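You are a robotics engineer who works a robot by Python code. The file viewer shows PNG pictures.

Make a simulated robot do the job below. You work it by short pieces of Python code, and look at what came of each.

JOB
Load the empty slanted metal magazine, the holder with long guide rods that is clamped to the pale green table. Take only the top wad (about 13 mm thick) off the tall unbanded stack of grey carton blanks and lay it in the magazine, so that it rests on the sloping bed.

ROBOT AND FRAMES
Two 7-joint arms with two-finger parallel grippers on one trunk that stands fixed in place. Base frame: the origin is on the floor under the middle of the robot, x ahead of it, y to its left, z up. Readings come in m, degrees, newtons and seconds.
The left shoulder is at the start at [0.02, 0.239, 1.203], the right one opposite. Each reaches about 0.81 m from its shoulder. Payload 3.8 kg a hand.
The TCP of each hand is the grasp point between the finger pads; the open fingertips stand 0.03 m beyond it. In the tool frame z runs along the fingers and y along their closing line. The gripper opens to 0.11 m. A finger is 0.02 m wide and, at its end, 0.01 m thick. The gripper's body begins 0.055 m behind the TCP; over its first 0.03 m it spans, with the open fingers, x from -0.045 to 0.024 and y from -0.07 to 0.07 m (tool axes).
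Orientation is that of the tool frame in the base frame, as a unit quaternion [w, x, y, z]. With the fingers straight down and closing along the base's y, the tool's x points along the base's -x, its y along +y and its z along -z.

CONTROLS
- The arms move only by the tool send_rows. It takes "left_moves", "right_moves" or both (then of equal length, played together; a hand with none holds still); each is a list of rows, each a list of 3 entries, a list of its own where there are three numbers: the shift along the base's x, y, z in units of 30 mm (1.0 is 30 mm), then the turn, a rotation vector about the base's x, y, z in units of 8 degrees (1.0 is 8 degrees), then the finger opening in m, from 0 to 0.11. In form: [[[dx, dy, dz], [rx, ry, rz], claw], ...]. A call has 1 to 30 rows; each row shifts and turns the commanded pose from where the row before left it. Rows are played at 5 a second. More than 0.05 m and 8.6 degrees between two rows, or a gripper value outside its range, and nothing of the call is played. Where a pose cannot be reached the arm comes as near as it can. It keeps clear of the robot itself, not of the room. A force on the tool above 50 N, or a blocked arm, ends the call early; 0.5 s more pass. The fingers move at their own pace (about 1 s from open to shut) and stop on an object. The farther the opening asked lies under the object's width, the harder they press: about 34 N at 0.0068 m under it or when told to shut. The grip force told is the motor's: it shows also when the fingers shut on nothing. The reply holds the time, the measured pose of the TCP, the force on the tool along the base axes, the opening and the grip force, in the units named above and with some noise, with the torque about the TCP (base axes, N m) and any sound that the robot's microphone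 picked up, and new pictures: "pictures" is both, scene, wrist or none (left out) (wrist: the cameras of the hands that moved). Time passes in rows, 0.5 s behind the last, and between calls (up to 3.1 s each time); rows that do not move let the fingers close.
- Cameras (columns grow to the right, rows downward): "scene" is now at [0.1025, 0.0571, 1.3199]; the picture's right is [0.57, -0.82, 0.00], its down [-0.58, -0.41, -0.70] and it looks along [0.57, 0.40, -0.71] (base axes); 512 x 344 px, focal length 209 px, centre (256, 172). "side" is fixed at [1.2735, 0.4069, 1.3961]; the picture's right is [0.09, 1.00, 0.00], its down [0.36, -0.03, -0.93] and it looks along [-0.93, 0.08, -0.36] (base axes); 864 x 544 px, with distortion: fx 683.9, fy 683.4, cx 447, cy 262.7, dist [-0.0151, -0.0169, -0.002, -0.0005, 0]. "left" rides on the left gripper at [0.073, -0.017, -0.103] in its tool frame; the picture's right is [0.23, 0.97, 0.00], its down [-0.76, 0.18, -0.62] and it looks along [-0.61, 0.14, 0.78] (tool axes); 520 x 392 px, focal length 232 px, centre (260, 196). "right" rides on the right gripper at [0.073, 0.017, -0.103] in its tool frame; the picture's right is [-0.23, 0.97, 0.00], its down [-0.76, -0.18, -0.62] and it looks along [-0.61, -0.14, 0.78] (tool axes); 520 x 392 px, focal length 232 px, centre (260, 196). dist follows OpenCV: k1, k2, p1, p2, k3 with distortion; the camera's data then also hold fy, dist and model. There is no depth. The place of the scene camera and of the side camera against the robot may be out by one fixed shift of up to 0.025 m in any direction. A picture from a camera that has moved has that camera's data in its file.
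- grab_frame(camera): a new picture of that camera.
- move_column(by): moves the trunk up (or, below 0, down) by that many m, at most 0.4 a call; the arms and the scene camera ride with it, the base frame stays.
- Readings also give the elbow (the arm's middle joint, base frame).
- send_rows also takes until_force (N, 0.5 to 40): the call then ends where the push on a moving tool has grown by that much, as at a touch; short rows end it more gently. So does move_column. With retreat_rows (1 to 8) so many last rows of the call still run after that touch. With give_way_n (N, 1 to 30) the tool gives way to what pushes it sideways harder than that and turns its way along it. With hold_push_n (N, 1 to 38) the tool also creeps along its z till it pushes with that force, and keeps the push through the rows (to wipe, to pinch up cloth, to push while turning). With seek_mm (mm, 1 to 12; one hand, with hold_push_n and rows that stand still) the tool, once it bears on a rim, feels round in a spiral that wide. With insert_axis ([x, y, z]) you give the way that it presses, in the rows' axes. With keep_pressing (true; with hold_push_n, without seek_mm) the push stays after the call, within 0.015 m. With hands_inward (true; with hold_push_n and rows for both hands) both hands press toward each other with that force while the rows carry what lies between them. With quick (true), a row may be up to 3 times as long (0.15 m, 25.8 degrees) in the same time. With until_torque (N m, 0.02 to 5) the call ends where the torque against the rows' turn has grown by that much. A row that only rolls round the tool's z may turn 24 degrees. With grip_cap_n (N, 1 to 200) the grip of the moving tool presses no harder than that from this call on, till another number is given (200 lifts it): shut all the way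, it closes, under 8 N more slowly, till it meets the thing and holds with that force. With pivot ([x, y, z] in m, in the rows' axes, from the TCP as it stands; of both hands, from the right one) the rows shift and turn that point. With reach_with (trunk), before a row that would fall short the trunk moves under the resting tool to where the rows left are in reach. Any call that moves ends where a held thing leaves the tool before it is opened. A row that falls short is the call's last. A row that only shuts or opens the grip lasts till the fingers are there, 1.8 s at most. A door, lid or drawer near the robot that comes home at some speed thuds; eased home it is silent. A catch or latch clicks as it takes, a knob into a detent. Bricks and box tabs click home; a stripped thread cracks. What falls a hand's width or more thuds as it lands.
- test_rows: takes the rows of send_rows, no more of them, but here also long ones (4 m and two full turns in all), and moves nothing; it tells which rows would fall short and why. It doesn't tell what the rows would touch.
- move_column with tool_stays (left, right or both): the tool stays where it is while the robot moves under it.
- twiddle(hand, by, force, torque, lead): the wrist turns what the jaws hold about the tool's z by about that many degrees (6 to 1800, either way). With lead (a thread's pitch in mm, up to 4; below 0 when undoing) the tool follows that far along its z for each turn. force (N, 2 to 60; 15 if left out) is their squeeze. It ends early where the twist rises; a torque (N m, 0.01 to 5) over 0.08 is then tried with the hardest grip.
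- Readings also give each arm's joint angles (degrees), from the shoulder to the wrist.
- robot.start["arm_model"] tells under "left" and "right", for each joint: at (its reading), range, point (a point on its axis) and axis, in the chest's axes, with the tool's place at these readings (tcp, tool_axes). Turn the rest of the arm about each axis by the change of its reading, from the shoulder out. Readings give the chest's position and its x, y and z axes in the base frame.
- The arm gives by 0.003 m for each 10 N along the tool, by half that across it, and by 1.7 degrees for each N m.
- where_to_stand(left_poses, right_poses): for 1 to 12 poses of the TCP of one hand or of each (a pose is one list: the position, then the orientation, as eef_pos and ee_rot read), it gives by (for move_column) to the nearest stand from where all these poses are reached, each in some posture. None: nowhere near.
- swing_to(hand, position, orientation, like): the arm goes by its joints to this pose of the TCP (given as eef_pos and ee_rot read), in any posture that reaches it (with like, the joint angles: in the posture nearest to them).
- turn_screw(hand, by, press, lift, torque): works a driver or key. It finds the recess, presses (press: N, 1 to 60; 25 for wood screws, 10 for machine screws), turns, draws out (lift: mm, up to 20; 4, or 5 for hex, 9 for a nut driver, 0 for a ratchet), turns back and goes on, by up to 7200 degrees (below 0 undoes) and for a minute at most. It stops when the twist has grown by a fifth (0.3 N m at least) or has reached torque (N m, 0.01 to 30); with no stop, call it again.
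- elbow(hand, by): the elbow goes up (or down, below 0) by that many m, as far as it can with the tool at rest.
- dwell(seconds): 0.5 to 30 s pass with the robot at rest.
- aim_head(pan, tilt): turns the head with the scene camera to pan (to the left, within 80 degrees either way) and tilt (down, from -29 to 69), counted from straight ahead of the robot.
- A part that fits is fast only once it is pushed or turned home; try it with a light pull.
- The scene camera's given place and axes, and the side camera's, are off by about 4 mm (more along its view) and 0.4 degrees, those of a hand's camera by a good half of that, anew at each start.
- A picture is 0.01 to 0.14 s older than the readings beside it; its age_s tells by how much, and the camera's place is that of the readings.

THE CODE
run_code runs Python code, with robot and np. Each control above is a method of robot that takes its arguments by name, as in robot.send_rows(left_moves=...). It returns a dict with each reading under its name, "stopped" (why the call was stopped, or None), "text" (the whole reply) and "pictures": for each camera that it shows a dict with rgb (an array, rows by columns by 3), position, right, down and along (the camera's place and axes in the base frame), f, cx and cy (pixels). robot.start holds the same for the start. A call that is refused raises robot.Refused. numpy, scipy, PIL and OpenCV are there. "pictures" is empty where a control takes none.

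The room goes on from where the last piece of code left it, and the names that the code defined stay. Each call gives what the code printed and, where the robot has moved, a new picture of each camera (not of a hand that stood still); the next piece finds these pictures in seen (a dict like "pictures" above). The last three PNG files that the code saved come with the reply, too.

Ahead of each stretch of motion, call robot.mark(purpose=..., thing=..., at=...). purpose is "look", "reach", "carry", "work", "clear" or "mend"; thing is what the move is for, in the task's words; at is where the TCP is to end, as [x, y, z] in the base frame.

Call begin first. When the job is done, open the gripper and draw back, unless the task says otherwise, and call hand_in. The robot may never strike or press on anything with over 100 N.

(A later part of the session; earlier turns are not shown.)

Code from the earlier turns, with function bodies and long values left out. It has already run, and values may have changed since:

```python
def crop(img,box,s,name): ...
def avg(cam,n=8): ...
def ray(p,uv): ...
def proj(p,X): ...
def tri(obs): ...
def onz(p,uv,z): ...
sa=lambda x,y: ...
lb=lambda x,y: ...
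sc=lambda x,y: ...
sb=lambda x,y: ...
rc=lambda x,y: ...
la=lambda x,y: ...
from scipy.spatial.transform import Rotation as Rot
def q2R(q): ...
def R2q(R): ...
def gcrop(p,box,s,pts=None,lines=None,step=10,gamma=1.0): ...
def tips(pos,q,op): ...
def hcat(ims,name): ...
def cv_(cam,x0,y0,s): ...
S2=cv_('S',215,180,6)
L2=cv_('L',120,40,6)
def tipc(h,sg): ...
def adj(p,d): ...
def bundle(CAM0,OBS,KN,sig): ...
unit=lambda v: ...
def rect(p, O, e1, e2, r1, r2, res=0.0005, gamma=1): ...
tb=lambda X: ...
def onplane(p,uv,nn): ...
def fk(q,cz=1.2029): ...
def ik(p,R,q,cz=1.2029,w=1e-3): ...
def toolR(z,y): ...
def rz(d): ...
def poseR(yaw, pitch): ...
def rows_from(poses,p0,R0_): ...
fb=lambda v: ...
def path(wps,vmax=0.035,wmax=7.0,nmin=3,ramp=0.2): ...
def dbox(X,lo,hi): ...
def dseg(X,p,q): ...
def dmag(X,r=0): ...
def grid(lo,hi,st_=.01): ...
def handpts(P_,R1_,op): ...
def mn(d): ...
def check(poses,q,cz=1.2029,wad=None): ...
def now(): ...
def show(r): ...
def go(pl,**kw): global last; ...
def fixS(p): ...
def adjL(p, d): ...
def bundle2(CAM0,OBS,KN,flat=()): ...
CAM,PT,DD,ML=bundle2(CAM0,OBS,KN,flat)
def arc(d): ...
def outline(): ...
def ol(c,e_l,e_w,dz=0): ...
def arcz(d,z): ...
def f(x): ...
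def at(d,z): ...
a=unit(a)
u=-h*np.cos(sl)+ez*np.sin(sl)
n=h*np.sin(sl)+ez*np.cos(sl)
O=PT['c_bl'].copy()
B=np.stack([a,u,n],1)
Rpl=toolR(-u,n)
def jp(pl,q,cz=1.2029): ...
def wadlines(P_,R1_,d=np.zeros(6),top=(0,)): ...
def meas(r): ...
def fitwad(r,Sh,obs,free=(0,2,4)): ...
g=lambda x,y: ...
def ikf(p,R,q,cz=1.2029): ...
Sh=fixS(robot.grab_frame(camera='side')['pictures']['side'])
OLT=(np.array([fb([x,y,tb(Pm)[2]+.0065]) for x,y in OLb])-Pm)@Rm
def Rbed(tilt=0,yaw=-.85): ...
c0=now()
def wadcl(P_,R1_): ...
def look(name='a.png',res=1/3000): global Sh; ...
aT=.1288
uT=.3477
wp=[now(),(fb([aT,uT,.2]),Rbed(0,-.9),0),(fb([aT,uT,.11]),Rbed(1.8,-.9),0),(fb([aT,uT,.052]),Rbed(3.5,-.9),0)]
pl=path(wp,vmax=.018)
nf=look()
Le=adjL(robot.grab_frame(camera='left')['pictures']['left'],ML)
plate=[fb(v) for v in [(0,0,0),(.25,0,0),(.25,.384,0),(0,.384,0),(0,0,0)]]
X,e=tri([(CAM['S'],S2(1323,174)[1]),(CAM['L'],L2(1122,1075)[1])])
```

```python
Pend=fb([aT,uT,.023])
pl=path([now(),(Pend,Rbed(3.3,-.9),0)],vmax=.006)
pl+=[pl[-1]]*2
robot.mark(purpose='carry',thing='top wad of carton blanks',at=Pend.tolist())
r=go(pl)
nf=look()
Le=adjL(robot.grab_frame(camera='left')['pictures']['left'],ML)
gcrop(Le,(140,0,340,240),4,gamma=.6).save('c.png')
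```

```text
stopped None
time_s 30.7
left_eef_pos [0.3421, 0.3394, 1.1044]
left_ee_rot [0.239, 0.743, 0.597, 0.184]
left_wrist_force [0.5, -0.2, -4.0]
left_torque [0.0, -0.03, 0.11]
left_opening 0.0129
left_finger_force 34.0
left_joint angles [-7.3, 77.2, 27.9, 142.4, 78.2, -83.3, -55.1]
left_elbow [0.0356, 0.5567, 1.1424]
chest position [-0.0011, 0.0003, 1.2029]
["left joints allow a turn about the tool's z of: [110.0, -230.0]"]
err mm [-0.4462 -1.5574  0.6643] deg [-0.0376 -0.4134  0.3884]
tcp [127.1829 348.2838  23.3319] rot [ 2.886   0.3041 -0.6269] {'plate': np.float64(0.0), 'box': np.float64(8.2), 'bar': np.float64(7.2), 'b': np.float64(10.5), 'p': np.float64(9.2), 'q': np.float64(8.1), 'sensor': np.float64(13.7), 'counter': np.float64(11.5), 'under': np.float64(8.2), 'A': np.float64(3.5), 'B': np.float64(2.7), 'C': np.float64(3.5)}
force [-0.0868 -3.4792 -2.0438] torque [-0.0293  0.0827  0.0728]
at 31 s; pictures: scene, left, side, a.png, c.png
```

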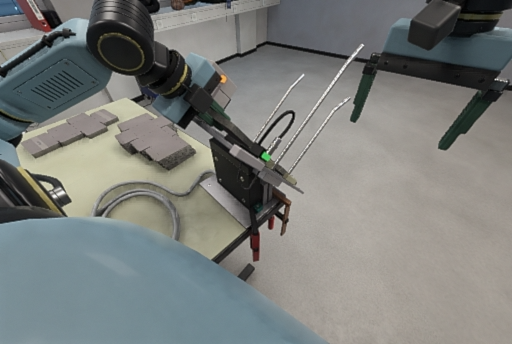

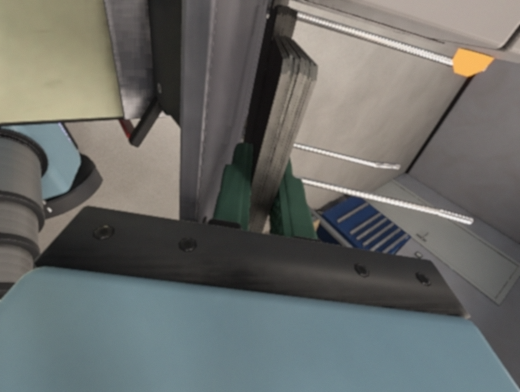

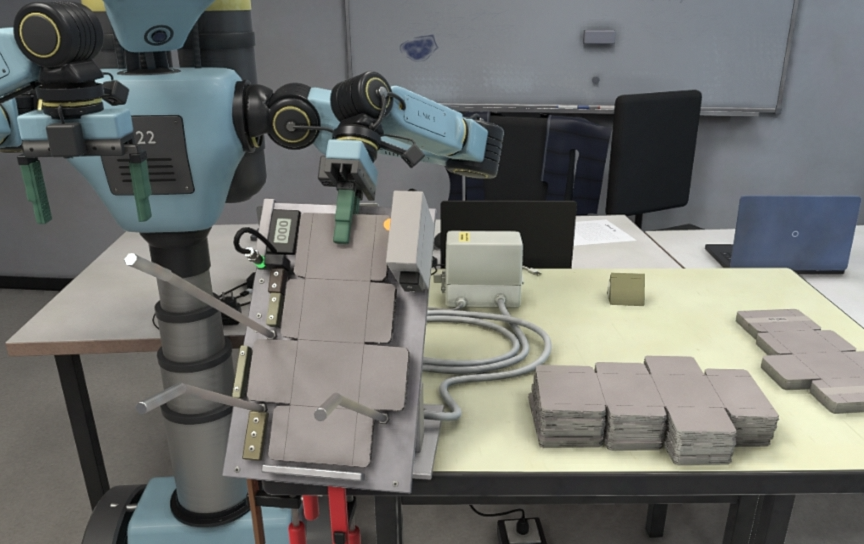

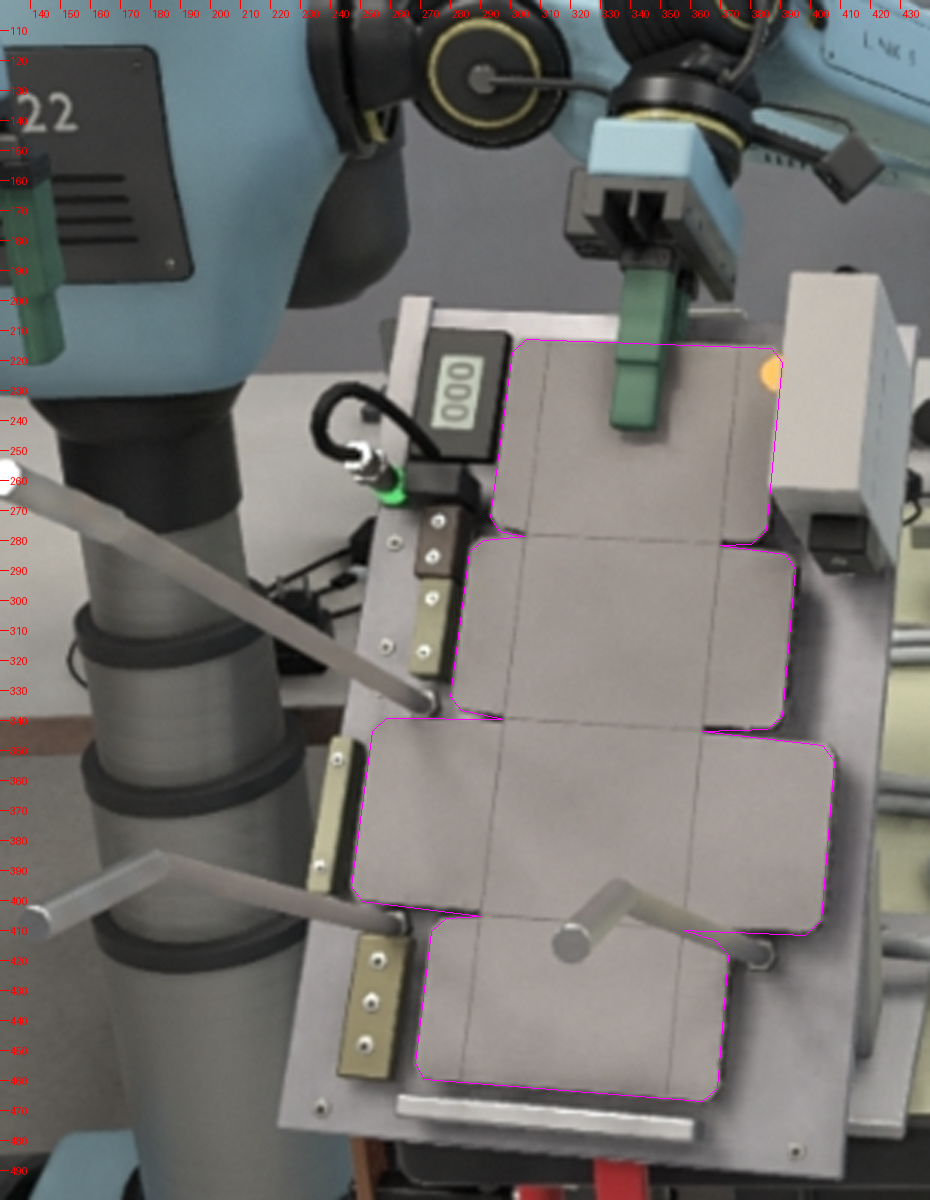

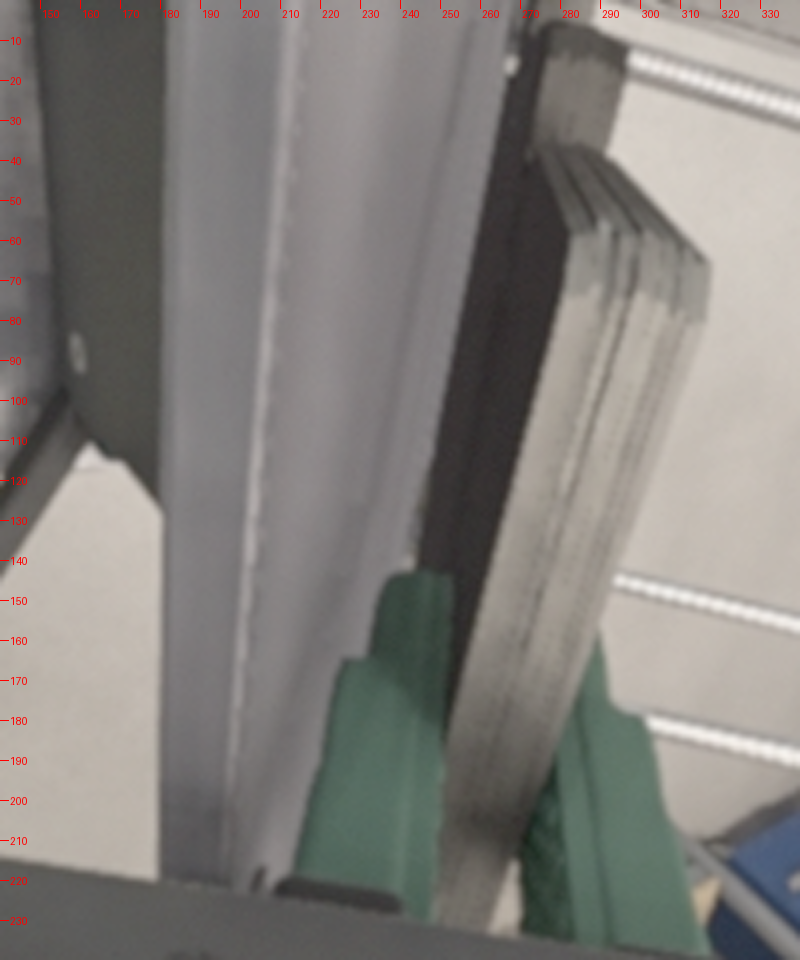

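```python
Rr_=Rbed(3.3,-.9)
pl=[(fb([aT,uT-.001,.023]),Rr_,0),(fb([aT,uT-.0022,.0235]),Rr_,0),(fb([aT,uT-.0025,.0245]),Rr_,.016),(fb([aT,uT-.0025,.0255]),Rr_,.020),(fb([aT,uT-.0025,.0255]),Rr_,.020),(fb([aT,uT-.0025,.0255]),Rr_,.020)]
robot.mark(purpose='clear',thing='top wad of carton blanks',at=fb([aT+.01,uT+.075,.075]).tolist())
r=go(pl)
nf=look()
Le=adjL(robot.grab_frame(camera='left')['pictures']['left'],ML)
gcrop(Le,(140,0,340,240),4,gamma=.6).save('c.png')
c0=now()
wp=[c0,(fb([aT,uT+.02,.0268]),Rbed(4.5,-.9),.02),(fb([aT,uT+.048,.0275]),Rbed(6.5,-.9),.02)]
pw=path(wp,vmax=.007)
wp=[pw[-1],(fb([aT+.003,uT+.064,.045]),Rbed(6.5,-.9),.035),(fb([aT+.015,uT+.10,.11]),Rbed(6.5,-.9),.08)]
pw2=path(wp,vmax=.02)
check(pw+pw2,np.radians(last['left_joint angles']))
print(robot.test_rows(left_moves=rows_from(pw+pw2,*c0[:2]))['text'])
```

```text
stopped None
time_s 32.0
left_eef_pos [0.3465, 0.339, 1.1038]
left_ee_rot [0.237, 0.745, 0.597, 0.18]
left_wrist_force [-1.4, 0.5, -1.3]
left_torque [0.0, -0.03, -0.01]
left_opening 0.0202
left_finger_force 0.8
left_joint angles [-6.9, 79.0, 26.4, 141.6, 78.9, -81.8, -54.8]
left_elbow [0.0418, 0.558, 1.1508]
chest position [-0.0014, 0.0002, 1.2029]
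["left joints allow a turn about the tool's z of: [110.0, -230.0]"]
err mm [ 0.5281 -1.1965  0.4952] deg [-0.0851  0.1065  0.1845]
tcp [127.7465 345.1131  26.4156] rot [ 3.3838  0.2382 -0.8759] {'plate': np.float64(0.0), 'box': np.float64(10.1), 'bar': np.float64(4.3), 'b': np.float64(9.9), 'p': np.float64(8.7), 'q': np.float64(8.0), 'sensor': np.float64(14.0), 'counter': np.float64(13.0), 'under': np.float64(8.9), 'A': np.float64(6.1), 'B': np.float64(-0.1), 'C': np.float64(0.2)}
force [ 0.1845 -0.1162 -1.9628] torque [-0.0293 -0.0119 -0.001 ]
[0.345 0.34  1.105] q [ -7  79  27 141  79 -82 -56] e0.000 | fing plate 0.000 z1.068 | body plate 0.019 z1.110 | arm plate 0.048 
[0.343 0.341 1.109] q [ -7  78  28 142  80 -83 -56] e0.000 | fing plate 0.001 z1.072 | body plate 0.024 z1.114 | arm plate 0.053 
[0.339 0.342 1.114] q [ -6  78  29 142  81 -85 -56] e0.000 | fing plate 0.001 z1.078 | body plate 0.030 z1.120 | arm plate 0.059 
[0.335 0.343 1.119] q [ -6  78  30 142  83 -86 -56] e0.000 | fing plate 0.001 z1.083 | body plate 0.037 z1.126 | arm plate 0.066 
[0.332 0.343 1.124] q [ -5  79  31 142  84 -87 -56] e0.000 | fing plate 0.002 z1.088 | body plate 0.043 z1.131 | arm plate 0.072 
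[0.328 0.344 1.129] q [ -5  79  32 142  86 -88 -56] e0.000 | fing plate 0.002 z1.093 | body plate 0.050 z1.137 | arm plate 0.078 
[0.325 0.345 1.134] q [ -4  79  33 142  87 -90 -56] e0.000 | fing plate 0.002 z1.098 | body plate 0.056 z1.143 | arm plate 0.084 
[0.321 0.346 1.139] q [ -4  79  34 141  89 -91 -55] e0.000 | fing plate 0.004 z1.103 | body plate 0.063 z1.149 | arm plate 0.091 
[0.318 0.346 1.143] q [ -3  79  35 141  90 -92 -55] e0.000 | fing plate 0.004 z1.107 | body plate 0.068 z1.153 | arm plate 0.095 
[0.317 0.347 1.144] q [ -3  79  35 141  90 -92 -55] e0.000 | fing plate 0.004 z1.108 | body plate 0.069 z1.154 | arm plate 0.097 
[0.318 0.347 1.151] q [ -2  81  35 141  91 -92 -55] e0.000 | fing plate 0.007 z1.113 | body plate 0.074 z1.161 | arm plate 0.103 
[0.321 0.349 1.167] q [ -1  84  35 138  94 -91 -55] e0.000 | fing plate 0.014 z1.127 | body plate 0.087 z1.177 | arm plate 0.117 
[0.327 0.35  1.184] q [ -1  88  36 136  97 -89 -56] e0.000 | fing plate 0.025 z1.141 | body plate 0.099 z1.194 | arm plate 0.132 
[0.333 0.351 1.2  ] q [  0  92  36 133 100 -87 -57] e0.000 | fing plate 0.039 z1.155 | body plate 0.110 z1.210 | arm plate 0.147 
[0.341 0.353 1.216] q [ -1  95  37 130 102 -86 -58] e0.000 | fing plate 0.052 z1.168 | body plate 0.120 z1.226 | arm plate 0.161 
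[0.349 0.354 1.231] q [ -2  99  37 127 104 -84 -59] e0.000 | fing plate 0.065 z1.180 | body plate 0.130 z1.241 | arm box 0.173 
[0.353 0.354 1.236] q [ -2 100  37 126 105 -83 -60] e0.000 | fing plate 0.069 z1.184 | body plate 0.134 z1.246 | arm box 0.175 
every row is in reach
at 32 s; pictures: scene, left, side, a.png, c.png
```

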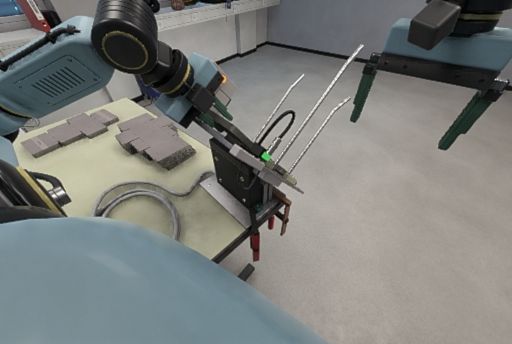

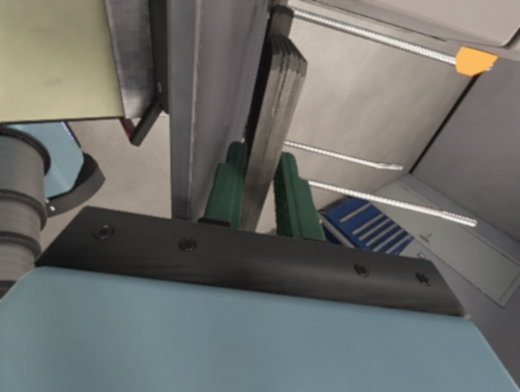

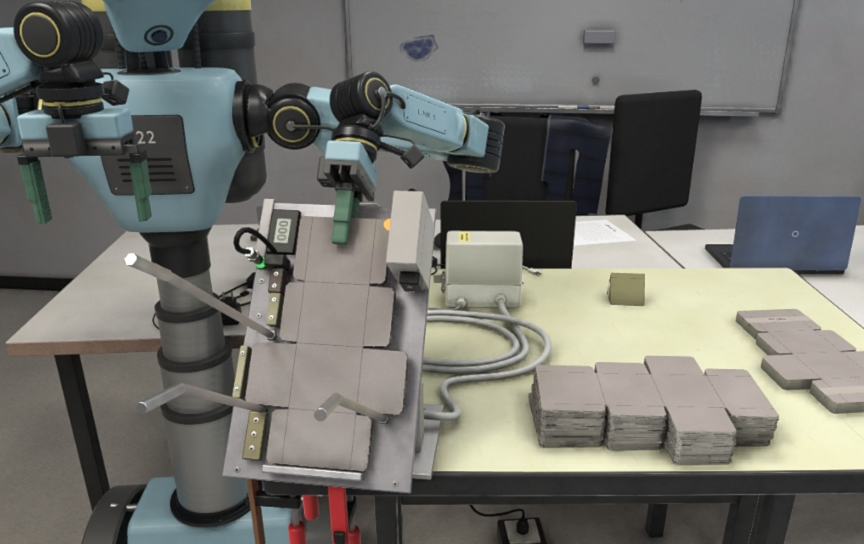

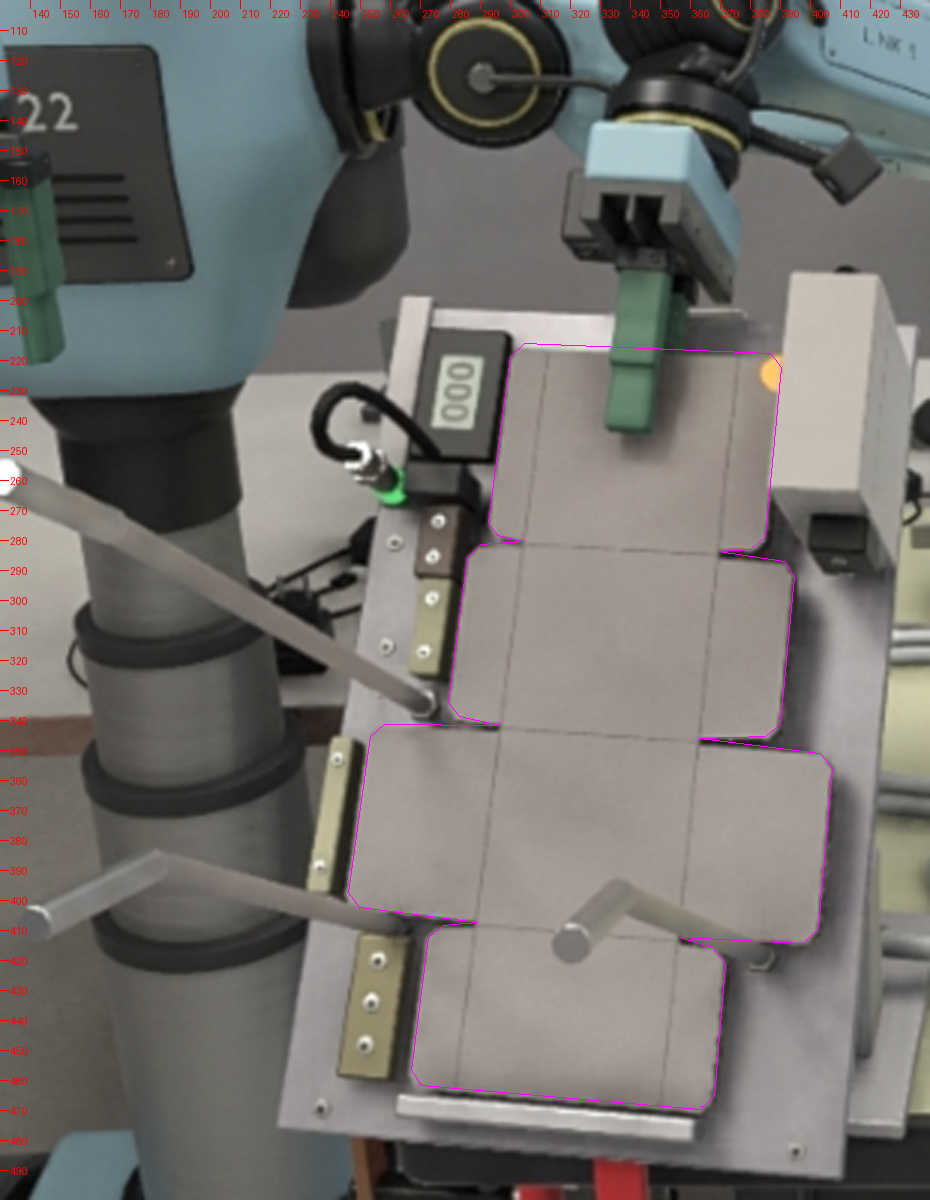

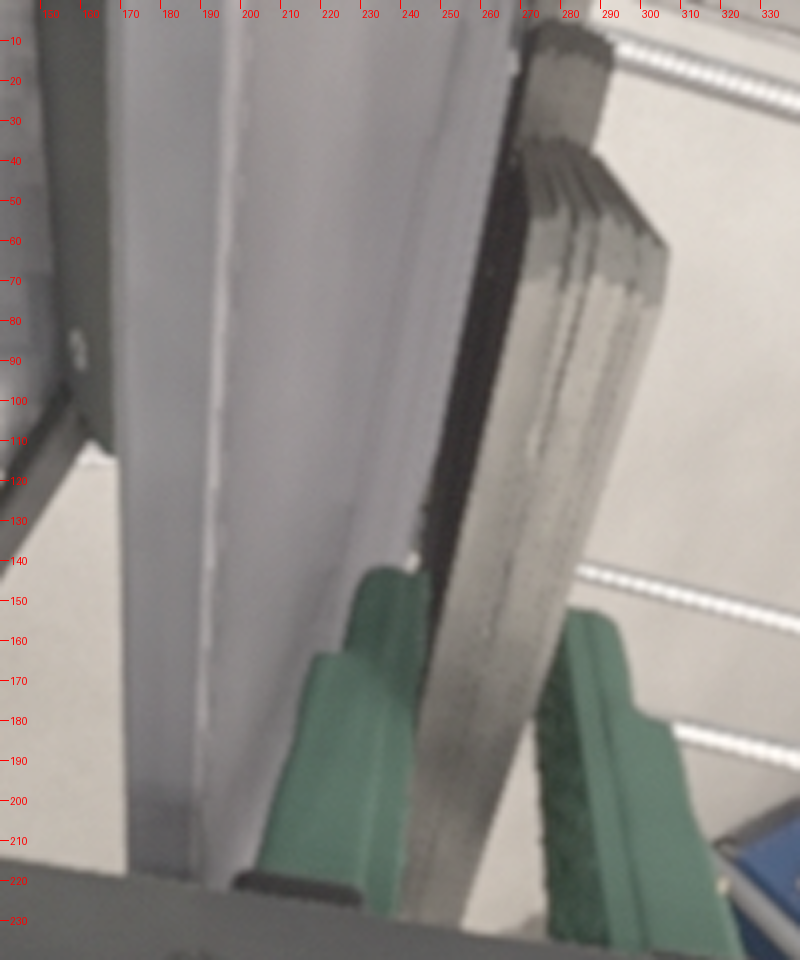

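```python
wp=[pw[-1],(fb([aT+.003,uT+.066,.047]),Rbed(6.5,-.9),.04),(fb([aT+.015,uT+.115,.125]),Rbed(6.5,-.9),.11)]
pw2=path(wp,vmax=.022)
print([round(min(dmag(handpts(*p)[0]).values()),3) for p in pw2])
t_=robot.test_rows(left_moves=rows_from(pw+pw2,*c0[:2]))['text'];print(t_)
if 'every row' in t_:
    robot.mark(purpose='clear',thing='top wad of carton blanks',at=pw2[-1][0].tolist())
    r=go(pw+pw2)
    Sh=fixS(robot.grab_frame(camera='side')['pictures']['side'])
    rect(Sh,O+n*.0115,a,u,(-.02,.28),(-.01,.40),res=1/2700).save('a.png')
    Cn=CAM['C']|{'rgb':robot.grab_frame(camera='scene')['pictures']['scene']['rgb']}
    gcrop(Cn,(100,50,320,220),6,gamma=.8).save('b.png')
    gcrop(Sh,(500,290,864,480),4).save('c.png')
```

```text
[np.float64(0.007), np.float64(0.015), np.float64(0.029), np.float64(0.045), np.float64(0.06), np.float64(0.075), np.float64(0.08)]
every row is in reach
stopped None
time_s 36.4
left_eef_pos [0.3549, 0.3532, 1.2558]
left_ee_rot [0.217, 0.752, 0.601, 0.163]
left_wrist_force [-0.3, 0.4, -0.3]
left_torque [0.01, 0.0, 0.0]
left_opening 0.1099
left_finger_force 0.1
left_joint angles [0.2, 104.3, 36.1, 122.7, 108.6, -82.6, -61.0]
left_elbow [0.0438, 0.5458, 1.3014]
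chest position [-0.0014, 0.0002, 1.2029]
["left joints allow a turn about the tool's z of: [110.0, -260.0]"]
err mm [-0.2471 -0.324  -1.3544] deg [-0.1218  0.0541  0.0044]
at 36 s; pictures: scene, left, side, a.png, b.png, c.png
```

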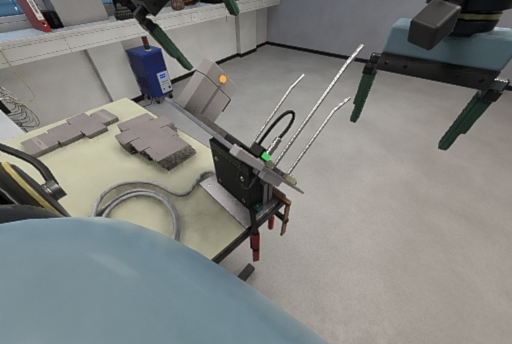

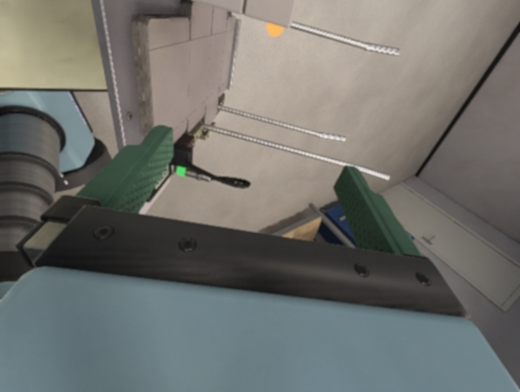

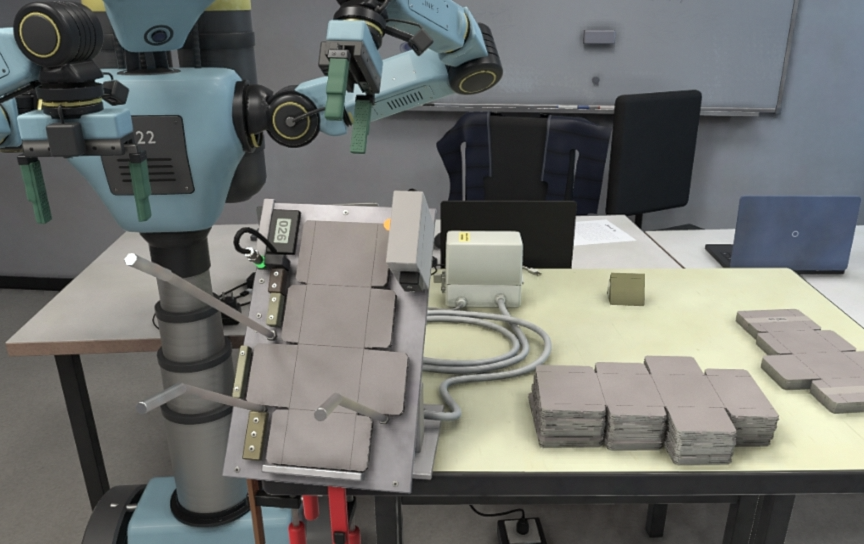

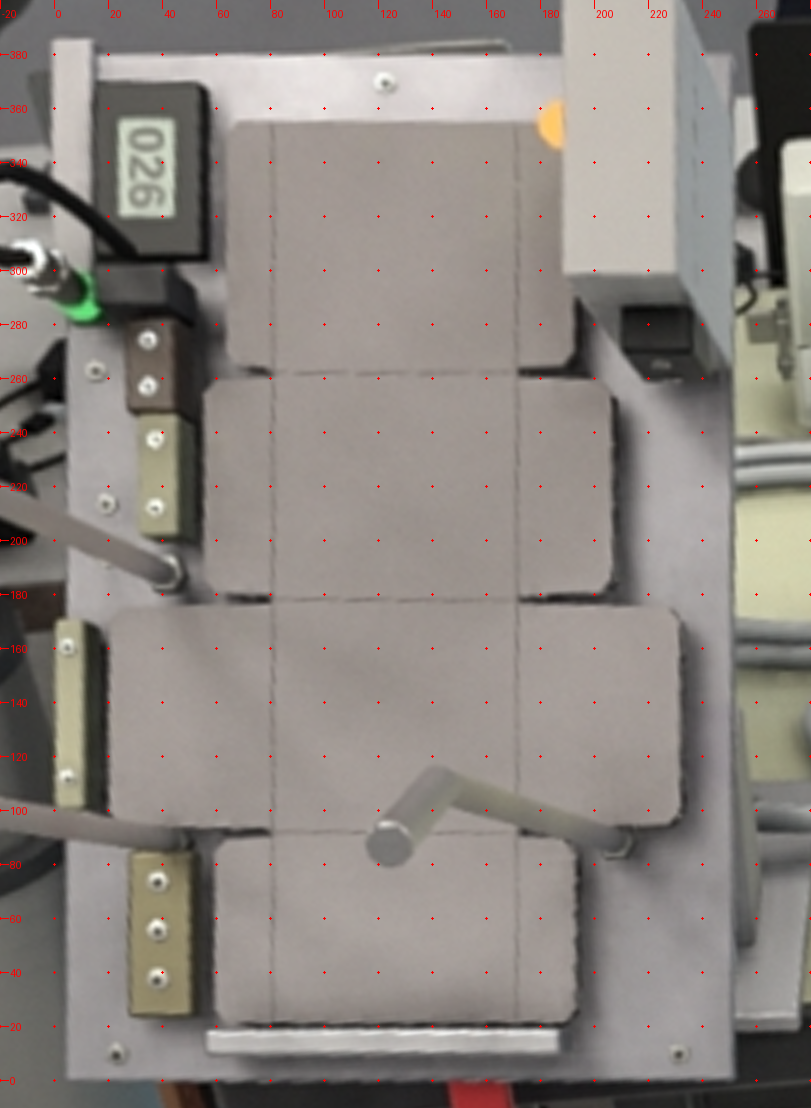

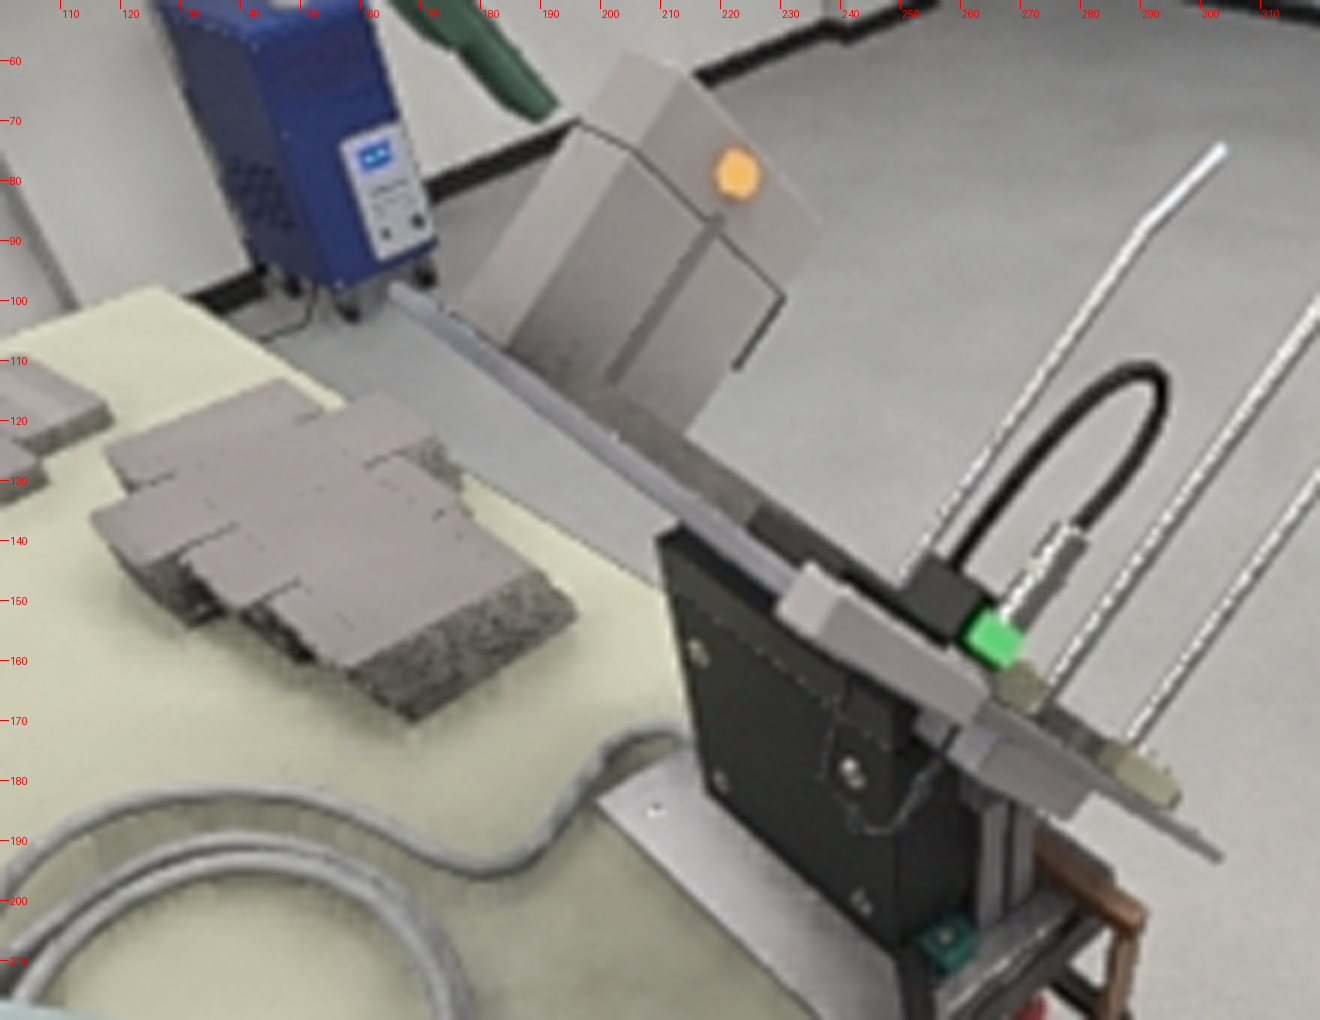

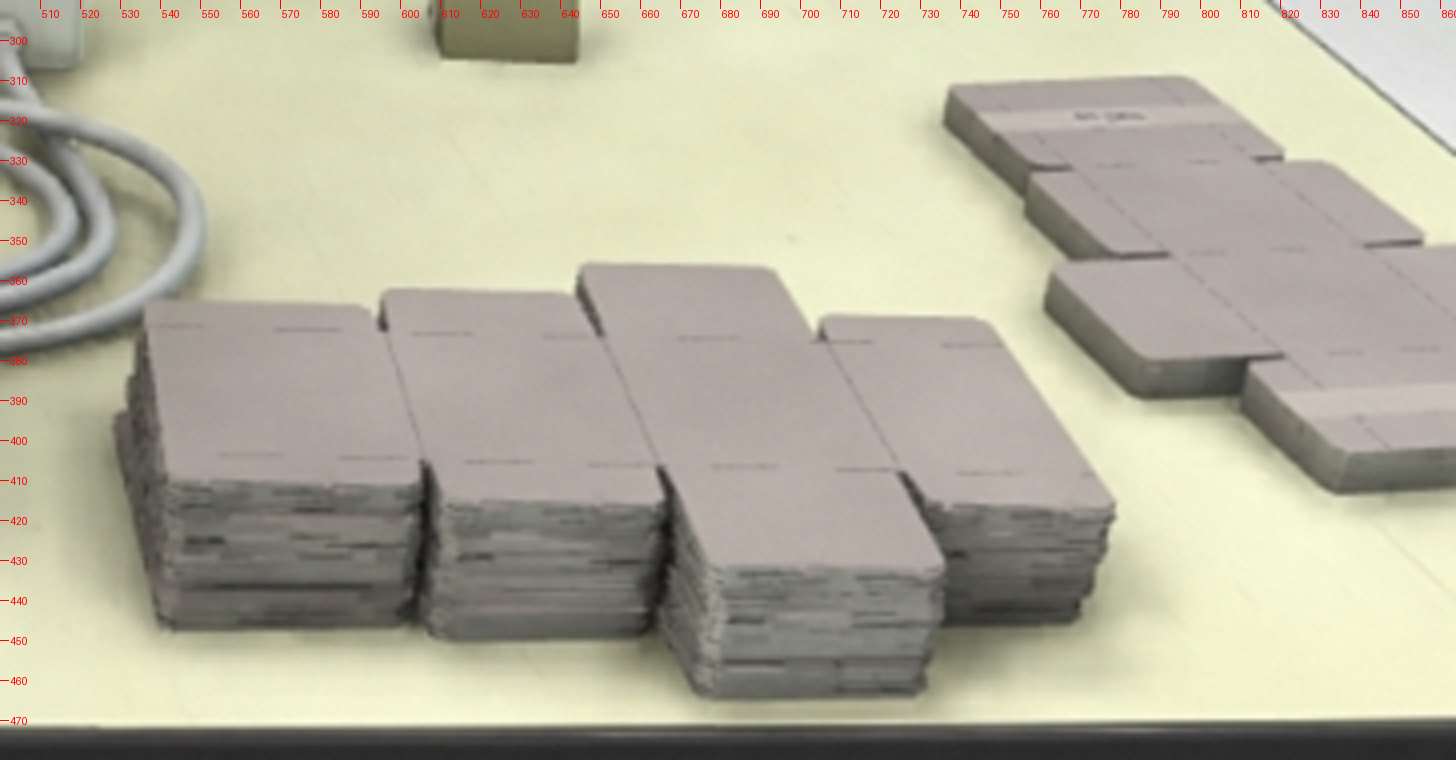

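Request:
hand_in()

```text
Handed in.
```

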